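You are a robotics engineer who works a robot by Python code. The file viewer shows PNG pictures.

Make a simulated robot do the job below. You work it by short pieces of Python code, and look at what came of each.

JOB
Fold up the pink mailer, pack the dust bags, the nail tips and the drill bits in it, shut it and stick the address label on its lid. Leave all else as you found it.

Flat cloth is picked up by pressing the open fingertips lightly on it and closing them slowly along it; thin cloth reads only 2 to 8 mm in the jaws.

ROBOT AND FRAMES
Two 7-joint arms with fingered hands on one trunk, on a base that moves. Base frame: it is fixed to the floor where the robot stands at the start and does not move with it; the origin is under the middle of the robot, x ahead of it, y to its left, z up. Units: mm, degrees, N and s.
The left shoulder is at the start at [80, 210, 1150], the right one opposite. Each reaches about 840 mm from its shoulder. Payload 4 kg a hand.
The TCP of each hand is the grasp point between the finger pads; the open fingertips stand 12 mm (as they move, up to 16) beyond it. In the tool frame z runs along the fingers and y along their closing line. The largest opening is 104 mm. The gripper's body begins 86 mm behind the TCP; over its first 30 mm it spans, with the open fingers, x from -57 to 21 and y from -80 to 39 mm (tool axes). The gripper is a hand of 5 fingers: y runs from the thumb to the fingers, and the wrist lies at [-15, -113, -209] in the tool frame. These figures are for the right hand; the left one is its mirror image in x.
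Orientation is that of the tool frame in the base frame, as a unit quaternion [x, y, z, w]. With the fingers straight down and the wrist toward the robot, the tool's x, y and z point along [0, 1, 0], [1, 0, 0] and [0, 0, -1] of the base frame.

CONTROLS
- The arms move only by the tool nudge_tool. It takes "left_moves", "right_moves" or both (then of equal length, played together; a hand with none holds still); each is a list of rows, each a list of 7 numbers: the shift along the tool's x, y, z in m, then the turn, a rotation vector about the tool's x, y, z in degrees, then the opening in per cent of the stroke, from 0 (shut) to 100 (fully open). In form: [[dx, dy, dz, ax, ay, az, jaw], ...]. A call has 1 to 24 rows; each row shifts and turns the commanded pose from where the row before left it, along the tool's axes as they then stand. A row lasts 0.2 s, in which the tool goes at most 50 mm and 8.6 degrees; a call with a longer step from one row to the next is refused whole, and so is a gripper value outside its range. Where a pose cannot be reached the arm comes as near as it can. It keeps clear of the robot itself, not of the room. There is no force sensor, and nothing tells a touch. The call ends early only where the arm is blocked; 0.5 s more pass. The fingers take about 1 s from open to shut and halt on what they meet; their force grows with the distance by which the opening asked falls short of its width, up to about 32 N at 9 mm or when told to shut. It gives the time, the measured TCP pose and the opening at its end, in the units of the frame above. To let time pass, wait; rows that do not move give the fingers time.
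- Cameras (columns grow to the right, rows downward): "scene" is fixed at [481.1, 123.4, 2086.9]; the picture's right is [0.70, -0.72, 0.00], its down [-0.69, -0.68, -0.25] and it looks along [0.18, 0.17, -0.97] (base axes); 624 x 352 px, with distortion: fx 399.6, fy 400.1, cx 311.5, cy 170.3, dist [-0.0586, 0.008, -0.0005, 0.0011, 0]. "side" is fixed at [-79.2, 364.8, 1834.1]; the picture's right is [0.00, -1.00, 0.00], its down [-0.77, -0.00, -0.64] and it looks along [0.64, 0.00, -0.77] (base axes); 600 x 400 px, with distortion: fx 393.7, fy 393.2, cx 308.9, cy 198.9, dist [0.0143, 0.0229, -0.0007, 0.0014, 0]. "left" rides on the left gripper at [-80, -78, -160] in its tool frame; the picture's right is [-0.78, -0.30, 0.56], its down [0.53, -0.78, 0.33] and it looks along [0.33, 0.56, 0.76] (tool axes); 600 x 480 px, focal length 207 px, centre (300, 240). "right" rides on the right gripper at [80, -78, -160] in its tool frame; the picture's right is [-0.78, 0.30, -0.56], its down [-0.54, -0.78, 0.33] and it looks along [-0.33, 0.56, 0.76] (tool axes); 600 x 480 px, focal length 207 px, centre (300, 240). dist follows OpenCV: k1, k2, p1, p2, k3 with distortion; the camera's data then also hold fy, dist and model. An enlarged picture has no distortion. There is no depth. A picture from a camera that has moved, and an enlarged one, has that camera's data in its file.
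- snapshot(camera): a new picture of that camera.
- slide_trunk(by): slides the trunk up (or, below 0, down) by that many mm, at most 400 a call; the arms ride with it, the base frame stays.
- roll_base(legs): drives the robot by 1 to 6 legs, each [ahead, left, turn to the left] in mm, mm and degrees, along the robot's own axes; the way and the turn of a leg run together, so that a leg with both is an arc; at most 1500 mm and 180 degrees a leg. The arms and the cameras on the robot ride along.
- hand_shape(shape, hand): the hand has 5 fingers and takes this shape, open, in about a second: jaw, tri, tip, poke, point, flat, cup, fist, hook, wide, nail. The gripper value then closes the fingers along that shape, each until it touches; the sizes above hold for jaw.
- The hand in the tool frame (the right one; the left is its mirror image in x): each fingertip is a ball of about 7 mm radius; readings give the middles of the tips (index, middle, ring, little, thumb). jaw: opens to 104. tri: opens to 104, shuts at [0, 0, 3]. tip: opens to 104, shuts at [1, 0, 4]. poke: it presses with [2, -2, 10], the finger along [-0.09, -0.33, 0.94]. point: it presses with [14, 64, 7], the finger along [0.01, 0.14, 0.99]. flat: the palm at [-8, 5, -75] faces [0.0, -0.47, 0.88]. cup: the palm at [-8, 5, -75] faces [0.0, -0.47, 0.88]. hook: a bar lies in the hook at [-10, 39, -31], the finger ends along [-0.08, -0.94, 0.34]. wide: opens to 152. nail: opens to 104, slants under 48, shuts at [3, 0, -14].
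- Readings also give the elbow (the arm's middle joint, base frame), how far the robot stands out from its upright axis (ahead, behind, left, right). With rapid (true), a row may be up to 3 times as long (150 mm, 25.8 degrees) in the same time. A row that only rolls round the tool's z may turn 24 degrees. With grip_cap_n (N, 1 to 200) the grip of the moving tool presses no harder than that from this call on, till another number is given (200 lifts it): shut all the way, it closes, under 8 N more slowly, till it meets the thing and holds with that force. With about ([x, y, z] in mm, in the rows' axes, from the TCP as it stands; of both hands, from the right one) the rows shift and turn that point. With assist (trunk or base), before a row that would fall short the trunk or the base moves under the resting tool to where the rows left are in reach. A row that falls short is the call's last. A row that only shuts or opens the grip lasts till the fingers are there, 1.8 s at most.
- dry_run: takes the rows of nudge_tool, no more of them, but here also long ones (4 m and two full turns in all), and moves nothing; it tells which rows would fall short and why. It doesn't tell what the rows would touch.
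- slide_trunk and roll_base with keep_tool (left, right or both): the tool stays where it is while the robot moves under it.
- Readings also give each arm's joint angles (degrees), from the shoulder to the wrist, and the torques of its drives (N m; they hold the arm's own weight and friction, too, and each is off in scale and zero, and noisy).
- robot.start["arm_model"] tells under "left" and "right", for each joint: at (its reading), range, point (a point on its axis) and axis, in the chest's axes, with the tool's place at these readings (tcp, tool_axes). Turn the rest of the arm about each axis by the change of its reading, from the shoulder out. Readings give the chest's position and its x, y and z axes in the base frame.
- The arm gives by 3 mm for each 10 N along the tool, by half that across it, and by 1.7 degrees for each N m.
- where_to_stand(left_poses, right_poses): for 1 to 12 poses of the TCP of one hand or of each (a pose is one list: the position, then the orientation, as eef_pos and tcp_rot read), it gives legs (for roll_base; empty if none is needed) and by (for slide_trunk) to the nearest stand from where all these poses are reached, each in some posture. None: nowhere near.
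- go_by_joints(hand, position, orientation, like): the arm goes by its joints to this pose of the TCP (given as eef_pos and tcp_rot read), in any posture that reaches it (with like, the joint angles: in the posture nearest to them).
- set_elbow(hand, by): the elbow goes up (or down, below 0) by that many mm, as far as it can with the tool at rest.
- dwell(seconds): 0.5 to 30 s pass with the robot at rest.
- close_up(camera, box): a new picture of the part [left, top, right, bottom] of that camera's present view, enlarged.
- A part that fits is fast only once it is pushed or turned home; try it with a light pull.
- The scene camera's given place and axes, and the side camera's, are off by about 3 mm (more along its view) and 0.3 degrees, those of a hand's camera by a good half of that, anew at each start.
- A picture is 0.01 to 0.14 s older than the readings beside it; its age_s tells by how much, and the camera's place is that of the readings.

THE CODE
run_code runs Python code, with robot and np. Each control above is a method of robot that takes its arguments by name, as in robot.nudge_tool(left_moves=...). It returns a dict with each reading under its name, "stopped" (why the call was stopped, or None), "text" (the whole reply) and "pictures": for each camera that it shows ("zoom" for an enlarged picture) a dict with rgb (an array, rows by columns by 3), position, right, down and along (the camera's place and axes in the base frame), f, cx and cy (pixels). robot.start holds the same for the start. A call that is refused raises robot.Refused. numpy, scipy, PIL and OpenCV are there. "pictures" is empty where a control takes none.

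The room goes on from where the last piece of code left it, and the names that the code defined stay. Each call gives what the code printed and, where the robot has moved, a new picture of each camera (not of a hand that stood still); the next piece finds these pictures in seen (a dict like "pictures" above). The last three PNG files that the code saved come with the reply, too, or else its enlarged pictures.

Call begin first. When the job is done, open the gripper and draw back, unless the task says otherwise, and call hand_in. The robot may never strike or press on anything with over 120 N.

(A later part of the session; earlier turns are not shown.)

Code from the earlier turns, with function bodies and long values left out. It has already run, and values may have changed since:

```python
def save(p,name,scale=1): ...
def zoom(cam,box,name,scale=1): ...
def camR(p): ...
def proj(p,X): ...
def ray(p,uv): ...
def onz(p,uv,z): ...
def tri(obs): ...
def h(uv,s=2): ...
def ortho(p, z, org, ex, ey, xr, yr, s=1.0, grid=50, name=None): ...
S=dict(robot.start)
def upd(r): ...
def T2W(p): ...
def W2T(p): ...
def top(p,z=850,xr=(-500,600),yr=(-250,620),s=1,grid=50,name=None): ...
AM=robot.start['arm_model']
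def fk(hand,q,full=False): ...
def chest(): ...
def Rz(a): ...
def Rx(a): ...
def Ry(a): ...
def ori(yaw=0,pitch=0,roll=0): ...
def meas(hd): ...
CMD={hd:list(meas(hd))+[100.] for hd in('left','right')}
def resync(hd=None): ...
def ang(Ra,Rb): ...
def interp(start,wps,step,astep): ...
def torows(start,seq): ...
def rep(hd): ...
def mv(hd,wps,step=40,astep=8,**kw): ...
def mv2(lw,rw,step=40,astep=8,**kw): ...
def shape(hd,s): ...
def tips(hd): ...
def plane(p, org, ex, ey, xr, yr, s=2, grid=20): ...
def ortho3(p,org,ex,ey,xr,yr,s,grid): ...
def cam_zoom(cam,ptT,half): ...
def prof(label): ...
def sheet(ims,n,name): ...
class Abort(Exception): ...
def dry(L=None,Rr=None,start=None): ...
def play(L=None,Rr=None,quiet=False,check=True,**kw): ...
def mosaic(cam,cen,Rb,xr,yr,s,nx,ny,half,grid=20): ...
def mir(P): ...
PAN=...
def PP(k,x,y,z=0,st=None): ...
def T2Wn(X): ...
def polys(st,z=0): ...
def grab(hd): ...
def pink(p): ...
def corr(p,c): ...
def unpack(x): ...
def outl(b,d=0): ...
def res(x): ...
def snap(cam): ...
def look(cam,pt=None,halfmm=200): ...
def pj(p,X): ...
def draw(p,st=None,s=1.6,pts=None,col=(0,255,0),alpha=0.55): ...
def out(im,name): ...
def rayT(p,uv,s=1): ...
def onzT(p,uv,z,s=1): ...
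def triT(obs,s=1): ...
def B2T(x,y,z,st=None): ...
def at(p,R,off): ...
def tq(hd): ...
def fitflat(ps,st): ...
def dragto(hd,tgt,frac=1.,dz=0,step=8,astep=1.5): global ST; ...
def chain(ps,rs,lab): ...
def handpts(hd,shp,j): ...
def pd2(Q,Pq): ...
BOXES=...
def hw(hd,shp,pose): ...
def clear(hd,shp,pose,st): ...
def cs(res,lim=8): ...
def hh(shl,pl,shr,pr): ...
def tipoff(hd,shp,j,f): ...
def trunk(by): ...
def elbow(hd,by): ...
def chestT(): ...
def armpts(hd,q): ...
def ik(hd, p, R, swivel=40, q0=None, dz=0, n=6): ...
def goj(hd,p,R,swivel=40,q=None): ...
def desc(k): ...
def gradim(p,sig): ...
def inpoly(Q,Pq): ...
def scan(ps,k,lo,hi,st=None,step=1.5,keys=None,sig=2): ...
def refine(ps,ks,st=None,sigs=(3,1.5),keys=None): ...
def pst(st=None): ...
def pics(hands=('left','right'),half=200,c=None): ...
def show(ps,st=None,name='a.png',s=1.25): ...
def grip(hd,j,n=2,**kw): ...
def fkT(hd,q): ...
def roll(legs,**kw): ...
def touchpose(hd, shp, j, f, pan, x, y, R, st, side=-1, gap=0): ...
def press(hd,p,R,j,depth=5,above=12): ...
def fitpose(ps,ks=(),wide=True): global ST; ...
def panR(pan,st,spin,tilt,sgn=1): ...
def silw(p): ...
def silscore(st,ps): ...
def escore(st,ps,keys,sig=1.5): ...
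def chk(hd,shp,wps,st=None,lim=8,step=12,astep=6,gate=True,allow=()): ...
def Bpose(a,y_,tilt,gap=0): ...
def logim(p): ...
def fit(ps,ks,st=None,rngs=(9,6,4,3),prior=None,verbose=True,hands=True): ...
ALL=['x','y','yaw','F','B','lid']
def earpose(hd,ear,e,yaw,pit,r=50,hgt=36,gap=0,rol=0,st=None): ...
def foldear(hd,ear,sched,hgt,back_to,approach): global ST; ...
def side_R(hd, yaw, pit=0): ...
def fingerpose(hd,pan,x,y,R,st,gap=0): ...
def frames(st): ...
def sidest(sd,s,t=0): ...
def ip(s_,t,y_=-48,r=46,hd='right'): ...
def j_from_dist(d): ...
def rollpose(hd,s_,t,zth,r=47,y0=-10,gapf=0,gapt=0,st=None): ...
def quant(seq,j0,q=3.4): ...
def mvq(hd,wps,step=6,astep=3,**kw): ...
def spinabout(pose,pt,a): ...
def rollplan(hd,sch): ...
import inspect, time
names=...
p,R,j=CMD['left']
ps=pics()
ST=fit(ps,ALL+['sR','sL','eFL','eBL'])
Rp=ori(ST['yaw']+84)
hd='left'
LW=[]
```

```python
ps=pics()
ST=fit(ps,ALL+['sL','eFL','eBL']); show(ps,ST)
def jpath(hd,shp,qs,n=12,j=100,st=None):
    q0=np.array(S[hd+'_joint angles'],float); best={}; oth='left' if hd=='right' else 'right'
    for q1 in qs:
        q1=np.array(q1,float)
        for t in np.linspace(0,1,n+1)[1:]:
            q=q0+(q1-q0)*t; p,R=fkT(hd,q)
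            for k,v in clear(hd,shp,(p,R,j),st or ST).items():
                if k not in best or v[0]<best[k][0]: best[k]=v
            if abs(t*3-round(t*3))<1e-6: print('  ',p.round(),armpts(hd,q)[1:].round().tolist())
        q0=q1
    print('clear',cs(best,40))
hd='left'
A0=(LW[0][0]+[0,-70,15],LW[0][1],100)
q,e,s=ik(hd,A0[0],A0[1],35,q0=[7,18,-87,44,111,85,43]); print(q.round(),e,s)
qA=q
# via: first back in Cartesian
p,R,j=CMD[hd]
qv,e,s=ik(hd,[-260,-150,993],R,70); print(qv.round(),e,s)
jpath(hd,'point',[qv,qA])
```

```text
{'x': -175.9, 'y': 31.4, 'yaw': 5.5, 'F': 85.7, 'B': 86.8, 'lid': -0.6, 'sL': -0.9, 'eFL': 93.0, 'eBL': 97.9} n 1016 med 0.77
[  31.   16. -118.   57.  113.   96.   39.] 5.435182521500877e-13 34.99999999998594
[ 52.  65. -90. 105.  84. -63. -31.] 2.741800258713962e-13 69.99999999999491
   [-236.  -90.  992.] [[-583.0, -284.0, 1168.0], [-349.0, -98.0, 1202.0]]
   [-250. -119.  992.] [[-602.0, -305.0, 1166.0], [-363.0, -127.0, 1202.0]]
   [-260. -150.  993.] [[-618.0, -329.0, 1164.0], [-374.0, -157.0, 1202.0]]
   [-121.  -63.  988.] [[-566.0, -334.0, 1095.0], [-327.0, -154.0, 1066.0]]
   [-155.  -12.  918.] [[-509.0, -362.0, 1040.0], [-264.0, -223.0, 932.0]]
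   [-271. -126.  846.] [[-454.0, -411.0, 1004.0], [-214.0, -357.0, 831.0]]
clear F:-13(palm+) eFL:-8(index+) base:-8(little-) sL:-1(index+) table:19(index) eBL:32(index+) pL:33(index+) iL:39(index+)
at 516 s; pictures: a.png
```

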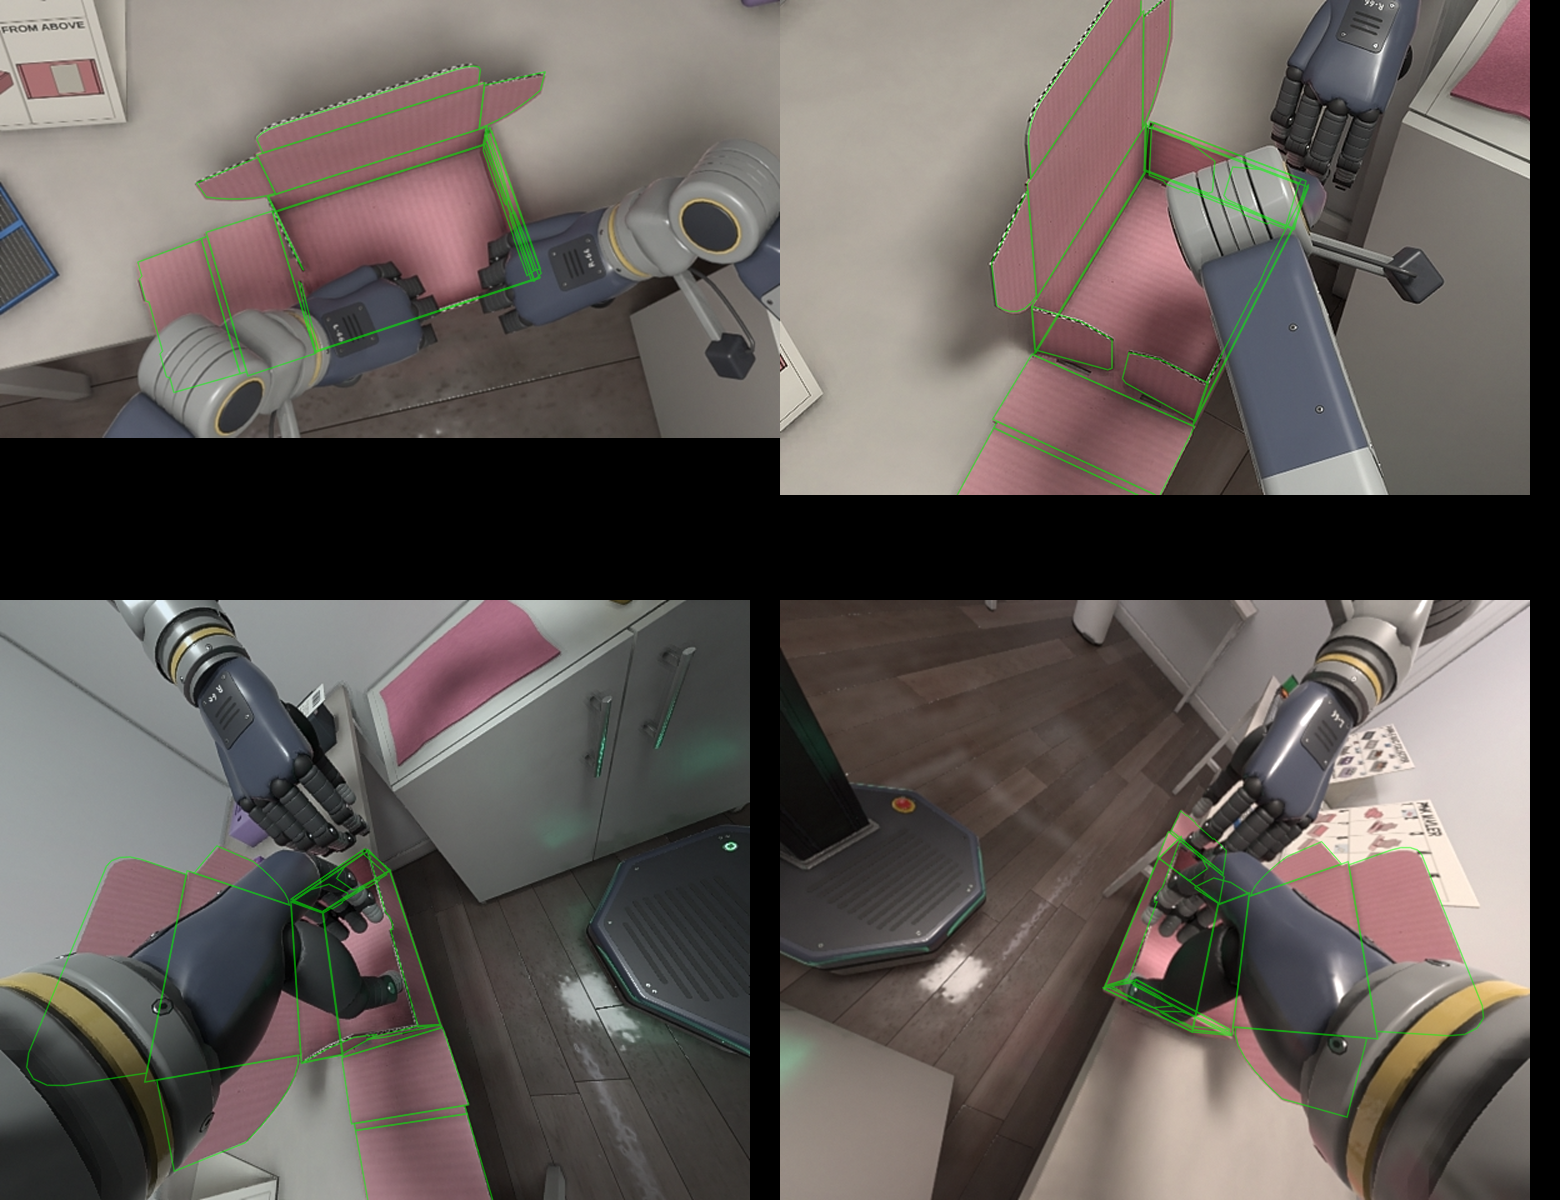

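```python
hd='left'
p,R,j=CMD[hd]
qv,e,s=ik(hd,[-400,-130,1020],R,60); print(qv.round(),e,s)
q2,e,s=ik(hd,[-430,-100,1000],side_R(hd,0,15),35,q0=qA); print(q2.round(),e,s)
q3,e,s=ik(hd,[-300,-125,900],side_R(hd,20,5),35,q0=qA); print(q3.round(),e,s)
jpath(hd,'point',[qv,q2,q3,qA])
```

```text
[ 67.  61. -77.  97.  93. -84. -54.] 1.147327831410531e-13 60.00000000000002
[  78.   28. -130.  107.  124.   97.   -5.] 3.7610032793884865e-12 35.000000000500975
[  59.   23. -140.   80.  113.   95.   24.] 1.3716098611412402e-13 35.000000000000014
   [-285.  -78. 1001.] [[-597.0, -303.0, 1161.0], [-398.0, -83.0, 1211.0]]
   [-346. -100. 1010.] [[-623.0, -348.0, 1152.0], [-459.0, -105.0, 1220.0]]
   [-400. -130. 1020.] [[-639.0, -396.0, 1143.0], [-514.0, -137.0, 1229.0]]
   [-273.  -38. 1054.] [[-617.0, -423.0, 1101.0], [-457.0, -170.0, 1129.0]]
   [-323.    5. 1077.] [[-585.0, -446.0, 1064.0], [-381.0, -226.0, 1063.0]]
   [-430. -100. 1000.] [[-545.0, -465.0, 1033.0], [-297.0, -294.0, 1040.0]]
   [-386. -100.  965.] [[-535.0, -449.0, 1028.0], [-272.0, -308.0, 993.0]]
   [-342. -108.  931.] [[-524.0, -436.0, 1024.0], [-254.0, -329.0, 947.0]]
   [-300. -125.  900.] [[-511.0, -425.0, 1020.0], [-243.0, -357.0, 903.0]]
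   [-288. -120.  884.] [[-492.0, -416.0, 1015.0], [-231.0, -351.0, 879.0]]
   [-278. -120.  866.] [[-472.0, -411.0, 1009.0], [-221.0, -351.0, 855.0]]
   [-271. -126.  846.] [[-454.0, -411.0, 1004.0], [-214.0, -357.0, 831.0]]
clear
at 516 s; pictures: none, as the robot has not moved
```

```python
hd='left'
p,R,j=CMD[hd]
mv(hd,[([-400,-130,1020],R,j)],step=30)
shape(hd,'point')
goj(hd,*fkT(hd,q2),q=q2)
Rp=ori(ST['yaw']+84)
w=[(B2T(25,-2,990),Rp,38),(B2T(25,-2,890),Rp,38)]
chk('right','jaw',w,lim=12)
mv('right',w,step=25)
press('right',B2T(25,-2,874.5),Rp,38,7)
goj(hd,*fkT(hd,q3),q=q3)
ps=pics(); show(ps,ST)
```

```text
left: at [-399.3 -130.5 1020.8] err [ 0.7 -0.5  0.8] aerr 0.1 open 39.3 q [68.4, 66.2, -81.7, 97.6, 96.9, -78.4, -54.4]
left point [[-13.9, 65.0, -0.8], [10.1, -7.8, -52.4], [25.5, -9.8, -60.5], [37.1, -10.4, -62.0], [-25.0, 37.0, -23.0]]
 left: at [-428.6 -100.1  999.9] err [ 1.1 -0.8  0.1] aerr 0.2 open 0.0 q [79.3, 27.7, -130.9, 107.1, 123.0, 96.9, -5.7]
elbow [-545.1 -468.3 1034.6]
right path clear: 
 right: at [-149.6   31.2  890.4] err [ 1.3 -0.6  0.4] aerr 0.4 open 37.9 q [11.8, 63.5, -72.4, 36.8, 96.9, -66.4, -76.9]
 right: at [-152.7   32.   874.8] err [-1.8  0.2  7.3] aerr 0.4 open 39.3 q [9.8, 62.4, -71.3, 32.7, 97.1, -65.5, -79.9]
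dtorque [-0.4 -4.2 -2.2 -2.4 -1.1  0.2 -0.1] [870.9 870.2 874.6 886.8 872.8]
 left: at [-300.5 -126.   901.8] err [0.7 0.2 0.3] aerr 0.3 open 0.0 q [60.9, 22.9, -140.9, 81.0, 112.6, 94.8, 23.6]
elbow [-511.4 -426.1 1020.9]
at 531 s; pictures: scene, right, left, side, a.png
```

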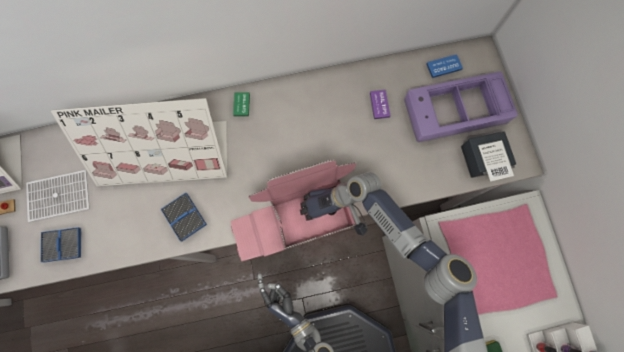

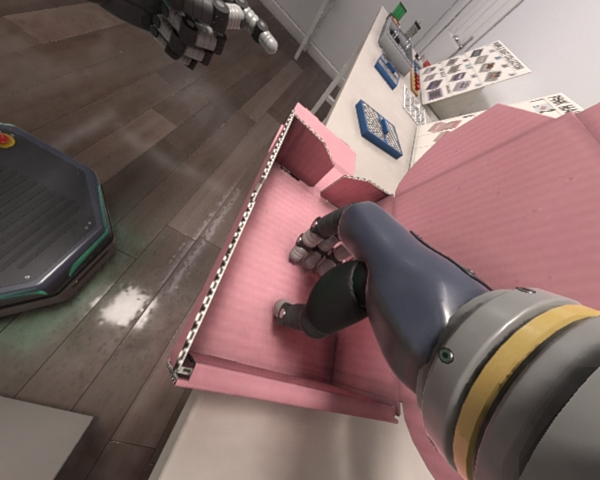

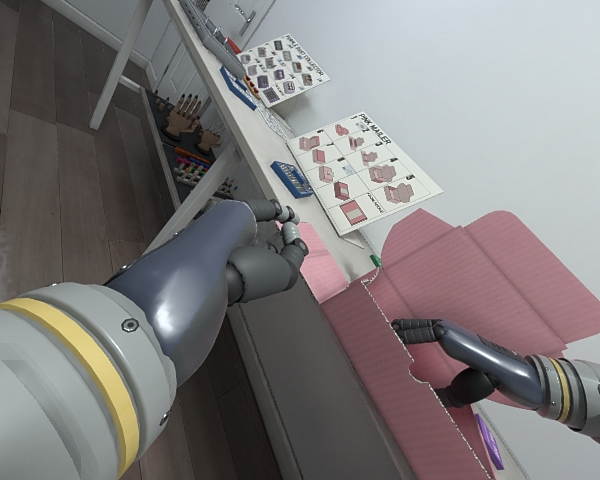

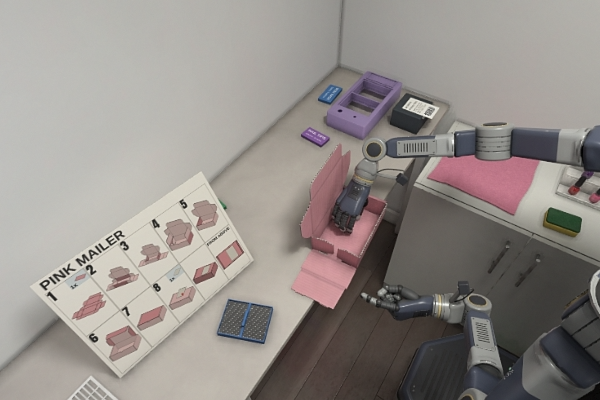

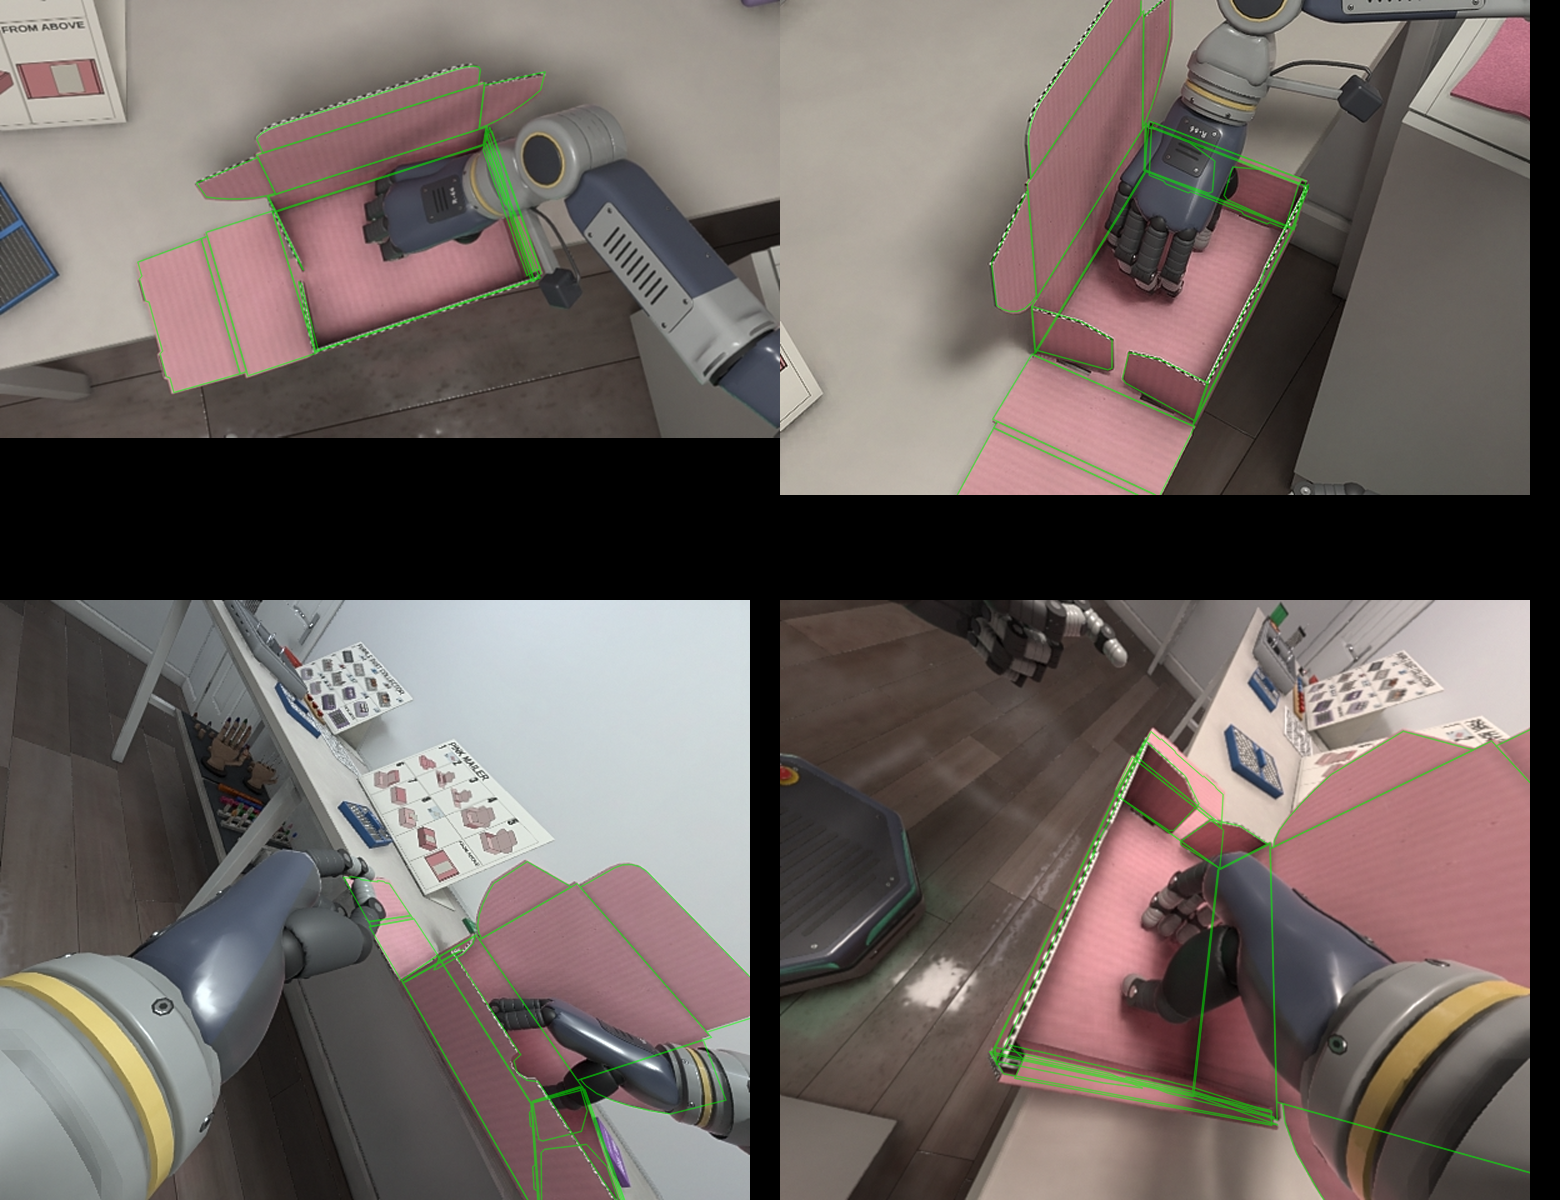

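```python
hd='left'
ST['sR']=88.5
LW=[]
for s_,y,pit in [(-10,-56,0),(0,-56,0),(15,-56,0),(30,-55,3),(45,-54,6),(60,-54,10),(70,-51,14),(84,-49,18)]:
    st=sidest('L',s_); LW.append(fingerpose(hd,'sL',-(107.8+56),y,side_R(hd,20,pit),st))
w=[(LW[0][0]+[0,-60,0],LW[0][1],100),LW[0]]
chk(hd,'point',w,lim=12)
mv(hd,w,step=20)
print(tips(hd)[0], PP('sL',-163.8,-56,-8.3))
mv(hd,LW[1:5],step=8,astep=3)
ps=pics(); 
ST=fit(ps,['x','y','yaw','sL'],dict(ST,sL=45)); show(ps,ST)
```

```text
left path clear: sL:8(index-) pL:10(index-)
 left: at [-270.9  -54.6  830.9] err [-0.1  0.8  0.2] aerr 0.2 open 0.0 q [89.8, -14.1, -107.0, 43.3, 44.7, 62.5, 47.9]
[-331.6  -39.1  845.1] [-333.5  -39.8  853.5]
 left: at [-263.5  -53.7  882.9] err [-0.9  0.2  0.6] aerr 0.2 open 0.0 q [58.8, -8.1, -90.9, 65.7, 72.0, 58.9, 21.7]
{'x': -176.6, 'y': 31.2, 'yaw': 5.2, 'sL': 45.6} n 976 med 0.75
at 535 s; pictures: scene, left, side, a.png
```

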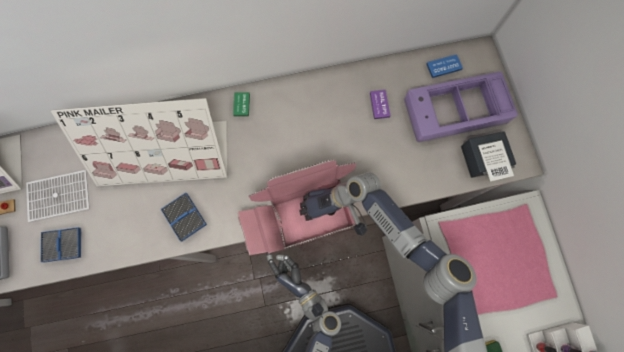

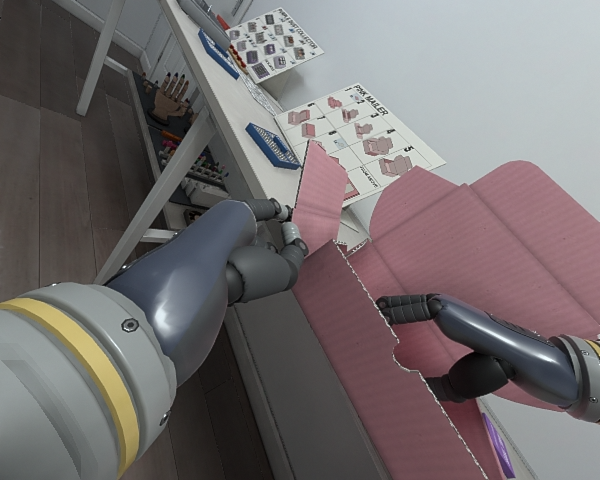

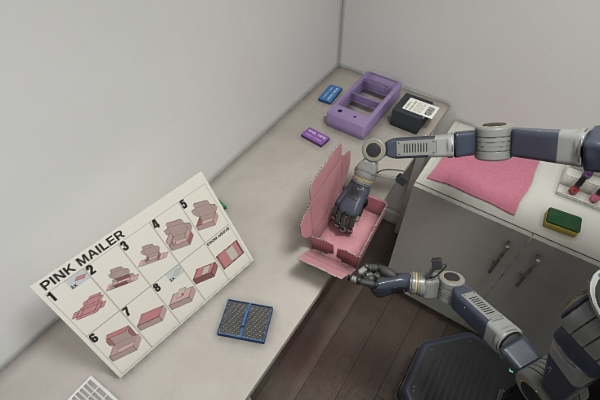

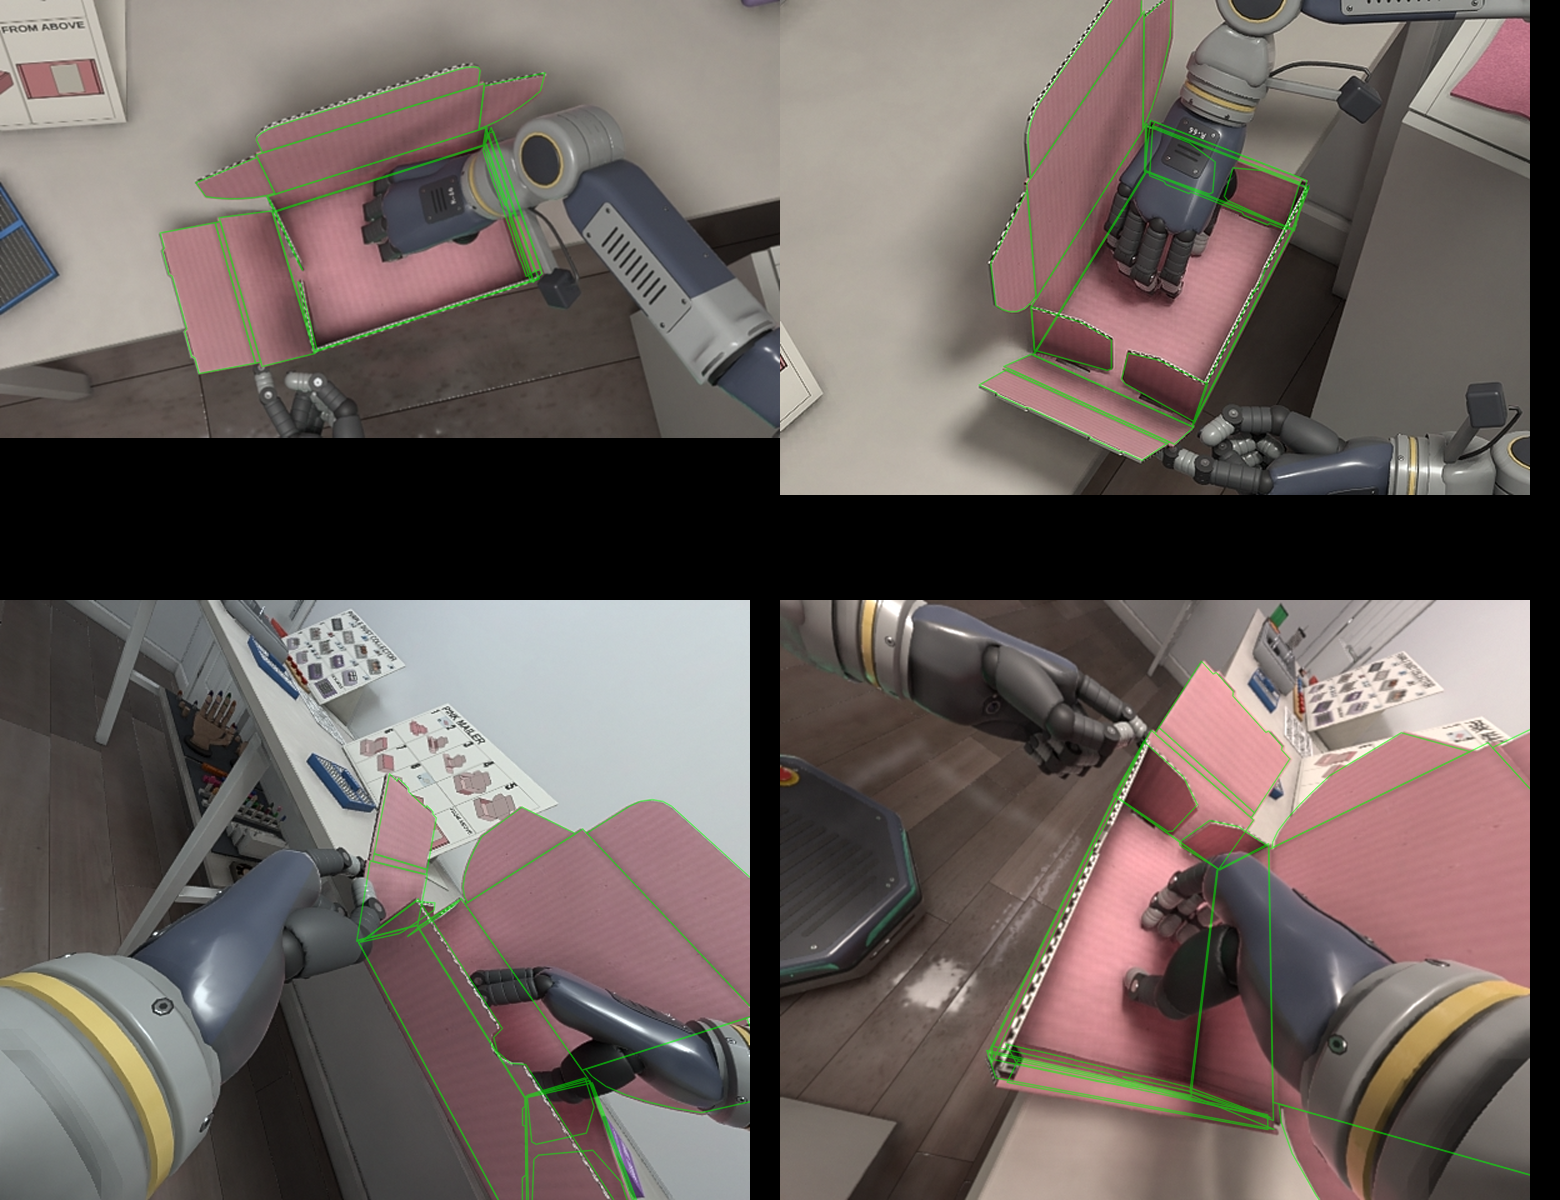

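```python
hd='left'
mv(hd,LW[5:],step=8,astep=3)
w=[ip(86,8,hd=hd),ip(88,30,hd=hd)]
mv(hd,w,step=8,astep=3)
ps=pics(); 
ST=fit(ps,['x','y','yaw','sL','tL'],dict(ST,sL=86,tL=30)); show(ps,ST)
```

```text
left: at [-232.2  -48.8  904.1] err [ 0.1 -0.   0.5] aerr 0.3 open 96.0 q [65.6, -18.5, -91.0, 75.6, 78.9, 51.9, -4.9]
 left: at [-206.1  -43.1  965.3] err [-0.4  1.1  0.5] aerr 0.5 open 0.0 q [72.6, -29.5, -95.7, 83.0, 79.6, 52.7, -22.5]
{'x': -176.1, 'y': 31.5, 'yaw': 5.0, 'sL': 88.7, 'tL': 23.1} n 966 med 0.78
at 540 s; pictures: scene, left, side, a.png
```

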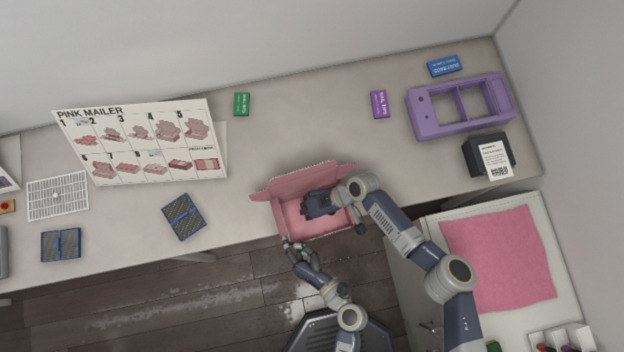

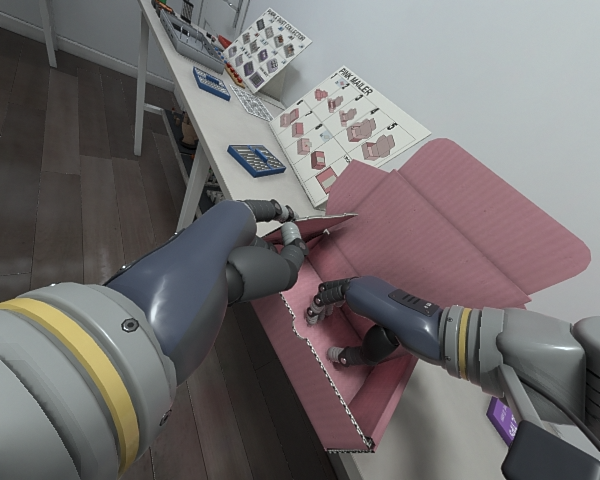

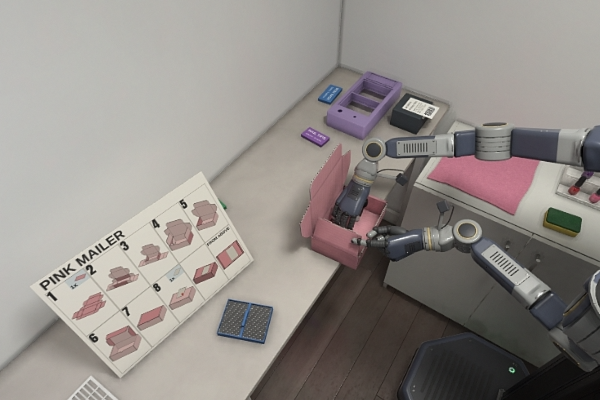

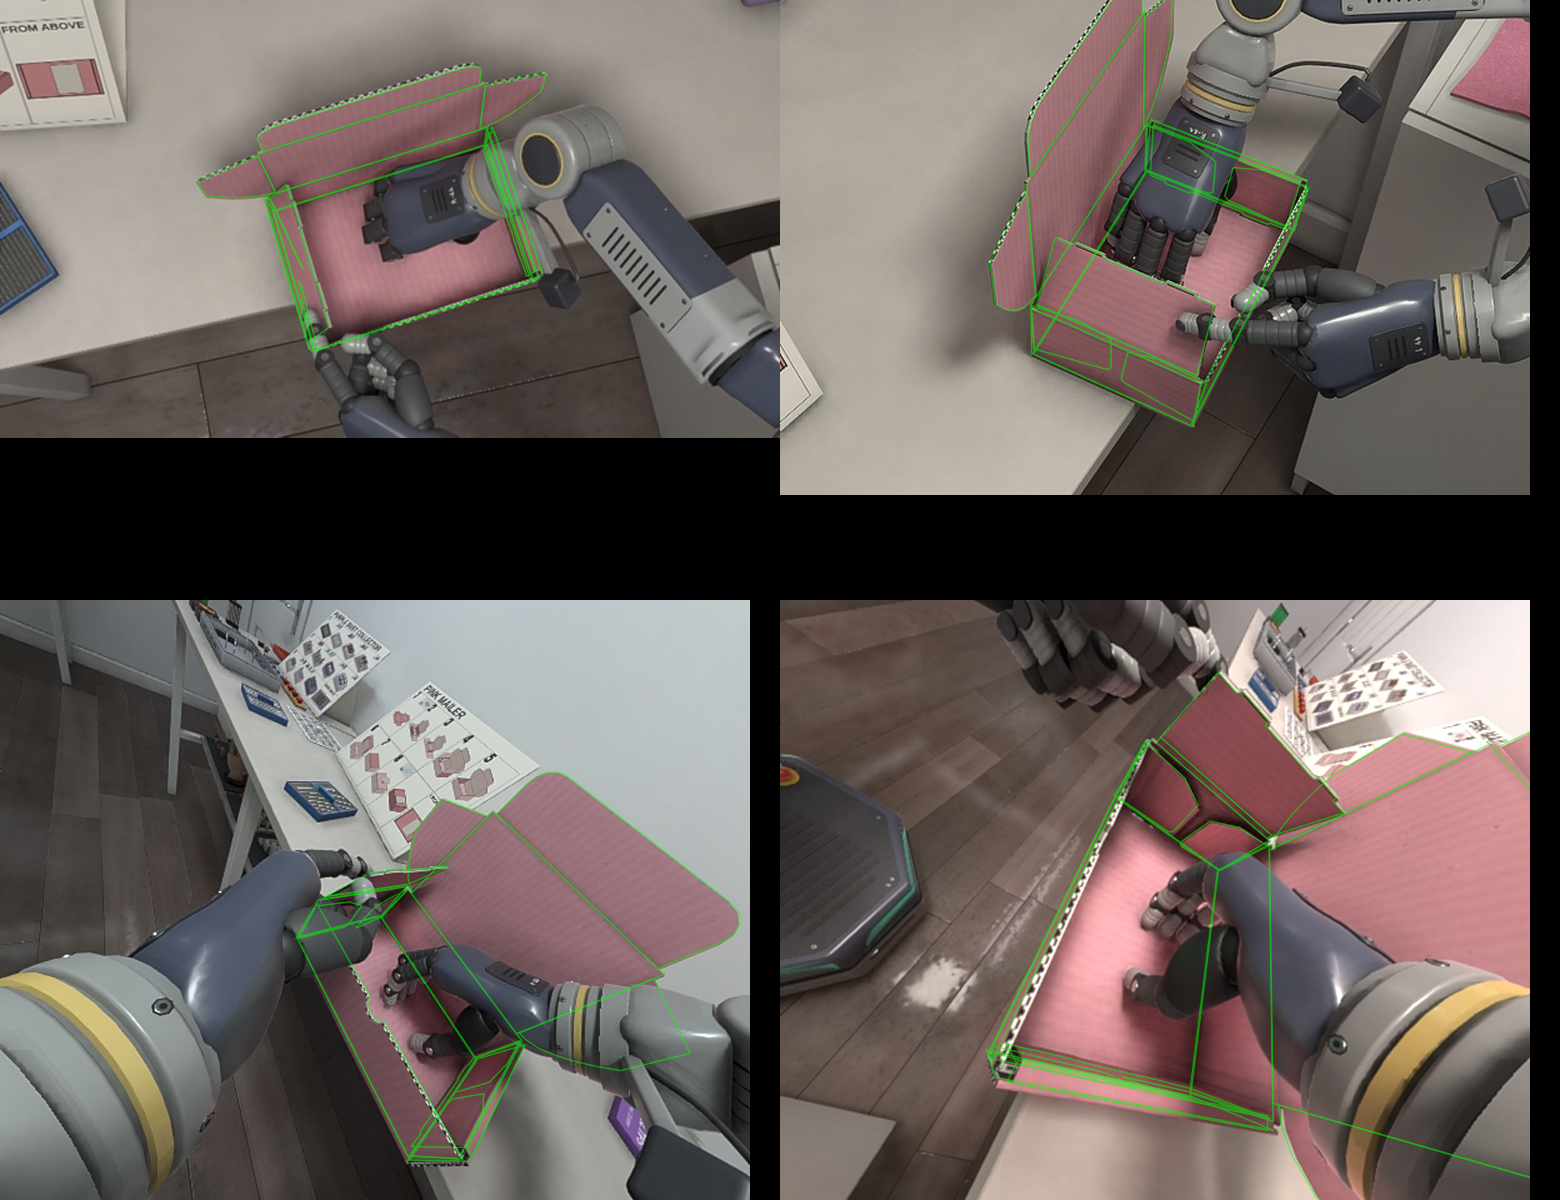

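```python
hd='left'
for t in (60,92,120): print(t,cs(clear('right','jaw',CMD['right'],sidest('L',90,t)),25))
mv(hd,[ip(89,55,hd=hd),ip(89,75,hd=hd),ip(89,95,hd=hd)],step=8,astep=3)
ps=pics(); 
ST=fit(ps,['x','y','yaw','sL','tL'],dict(ST,sL=89,tL=90)); show(ps,ST)
```

```text
60 base:-7(index+) table:-5(index) B:16(little+) lid:16(little+)
92 base:-7(index+) table:-5(index) iL:11(middle+) B:16(little+) lid:16(little+)
120 base:-7(index+) table:-5(index) iL:13(middle-) B:16(little+) lid:16(little+)
 left: at [-169.1  -42.5  923.4] err [ 0.7 -2.   0.1] aerr 0.2 open 95.9 q [80.3, -30.8, -102.9, 69.4, 72.8, 55.4, -11.9]
{'x': -176.6, 'y': 31.4, 'yaw': 5.0, 'sL': 91.7, 'tL': 89.6} n 1022 med 0.79
at 542 s; pictures: scene, left, side, a.png
```

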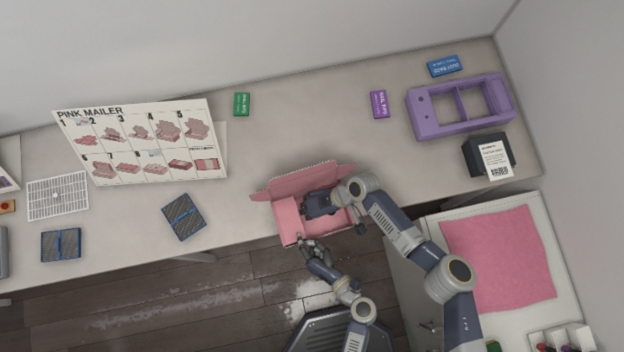

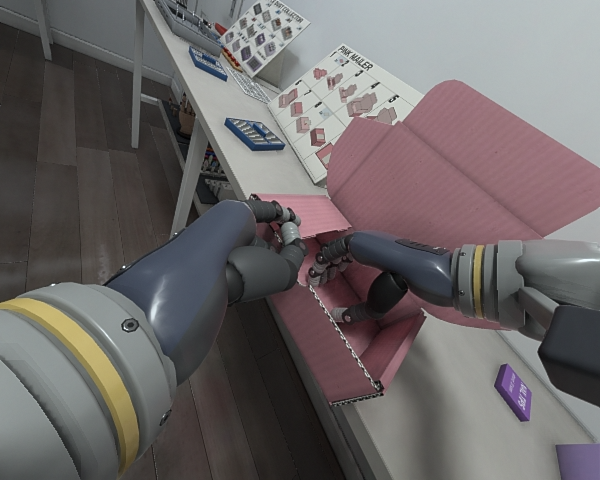

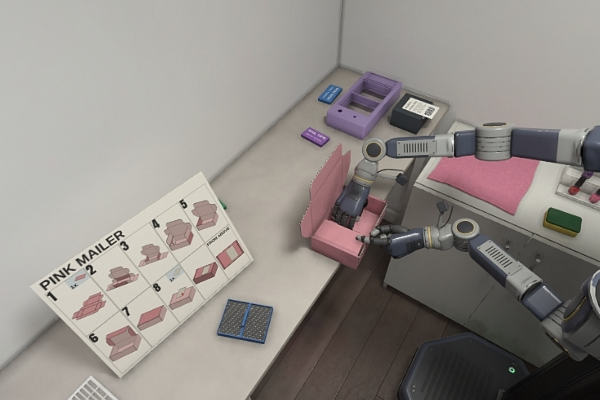

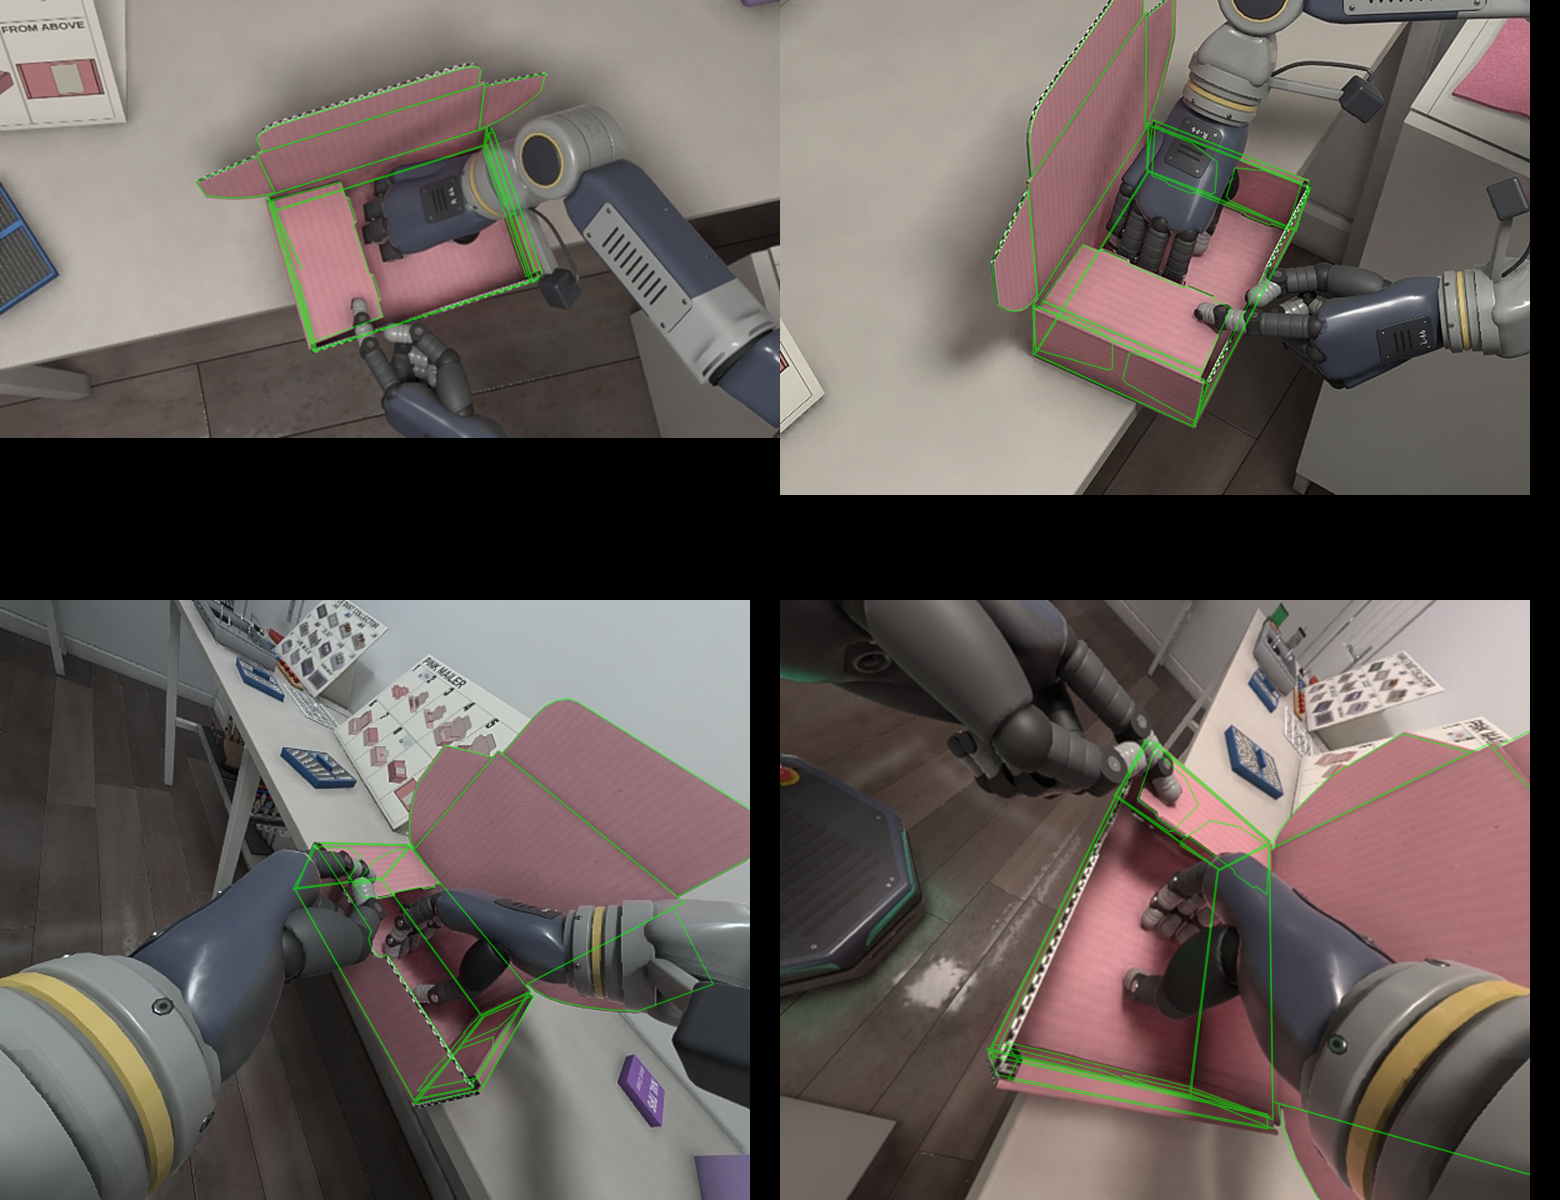

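```python
hd='left'
mv(hd,[ip(88,75,hd=hd),ip(80,62,hd=hd),ip(68,50,hd=hd),ip(55,38,hd=hd),ip(42,28,hd=hd)],step=10,astep=3)
p,R,j=CMD[hd]
mv(hd,[(p+[-5,-70,15],R,j)],step=20)
ps=pics(); 
st=dict(ST,sL=64,tL=53)
ST=fit(ps,['x','y','yaw','sL','tL','F','B','lid'],st); show(ps,ST)
```

```text
left: at [-293.7  -51.   938.7] err [1.  0.5 0. ] aerr 0.1 open 0.0 q [53.0, -20.4, -70.6, 91.6, 90.5, 44.6, -24.4]
 left: at [-299.8 -122.3  953.3] err [-0.  -0.8 -0.4] aerr 0.3 open 0.0 q [29.3, -30.5, -49.8, 102.7, 84.3, 45.1, -20.8]
{'x': -176.3, 'y': 31.1, 'yaw': 5.1, 'sL': 65.0, 'tL': 47.0, 'F': 85.1, 'B': 86.5, 'lid': -0.3} n 904 med 0.62
at 547 s; pictures: scene, left, side, a.png
```

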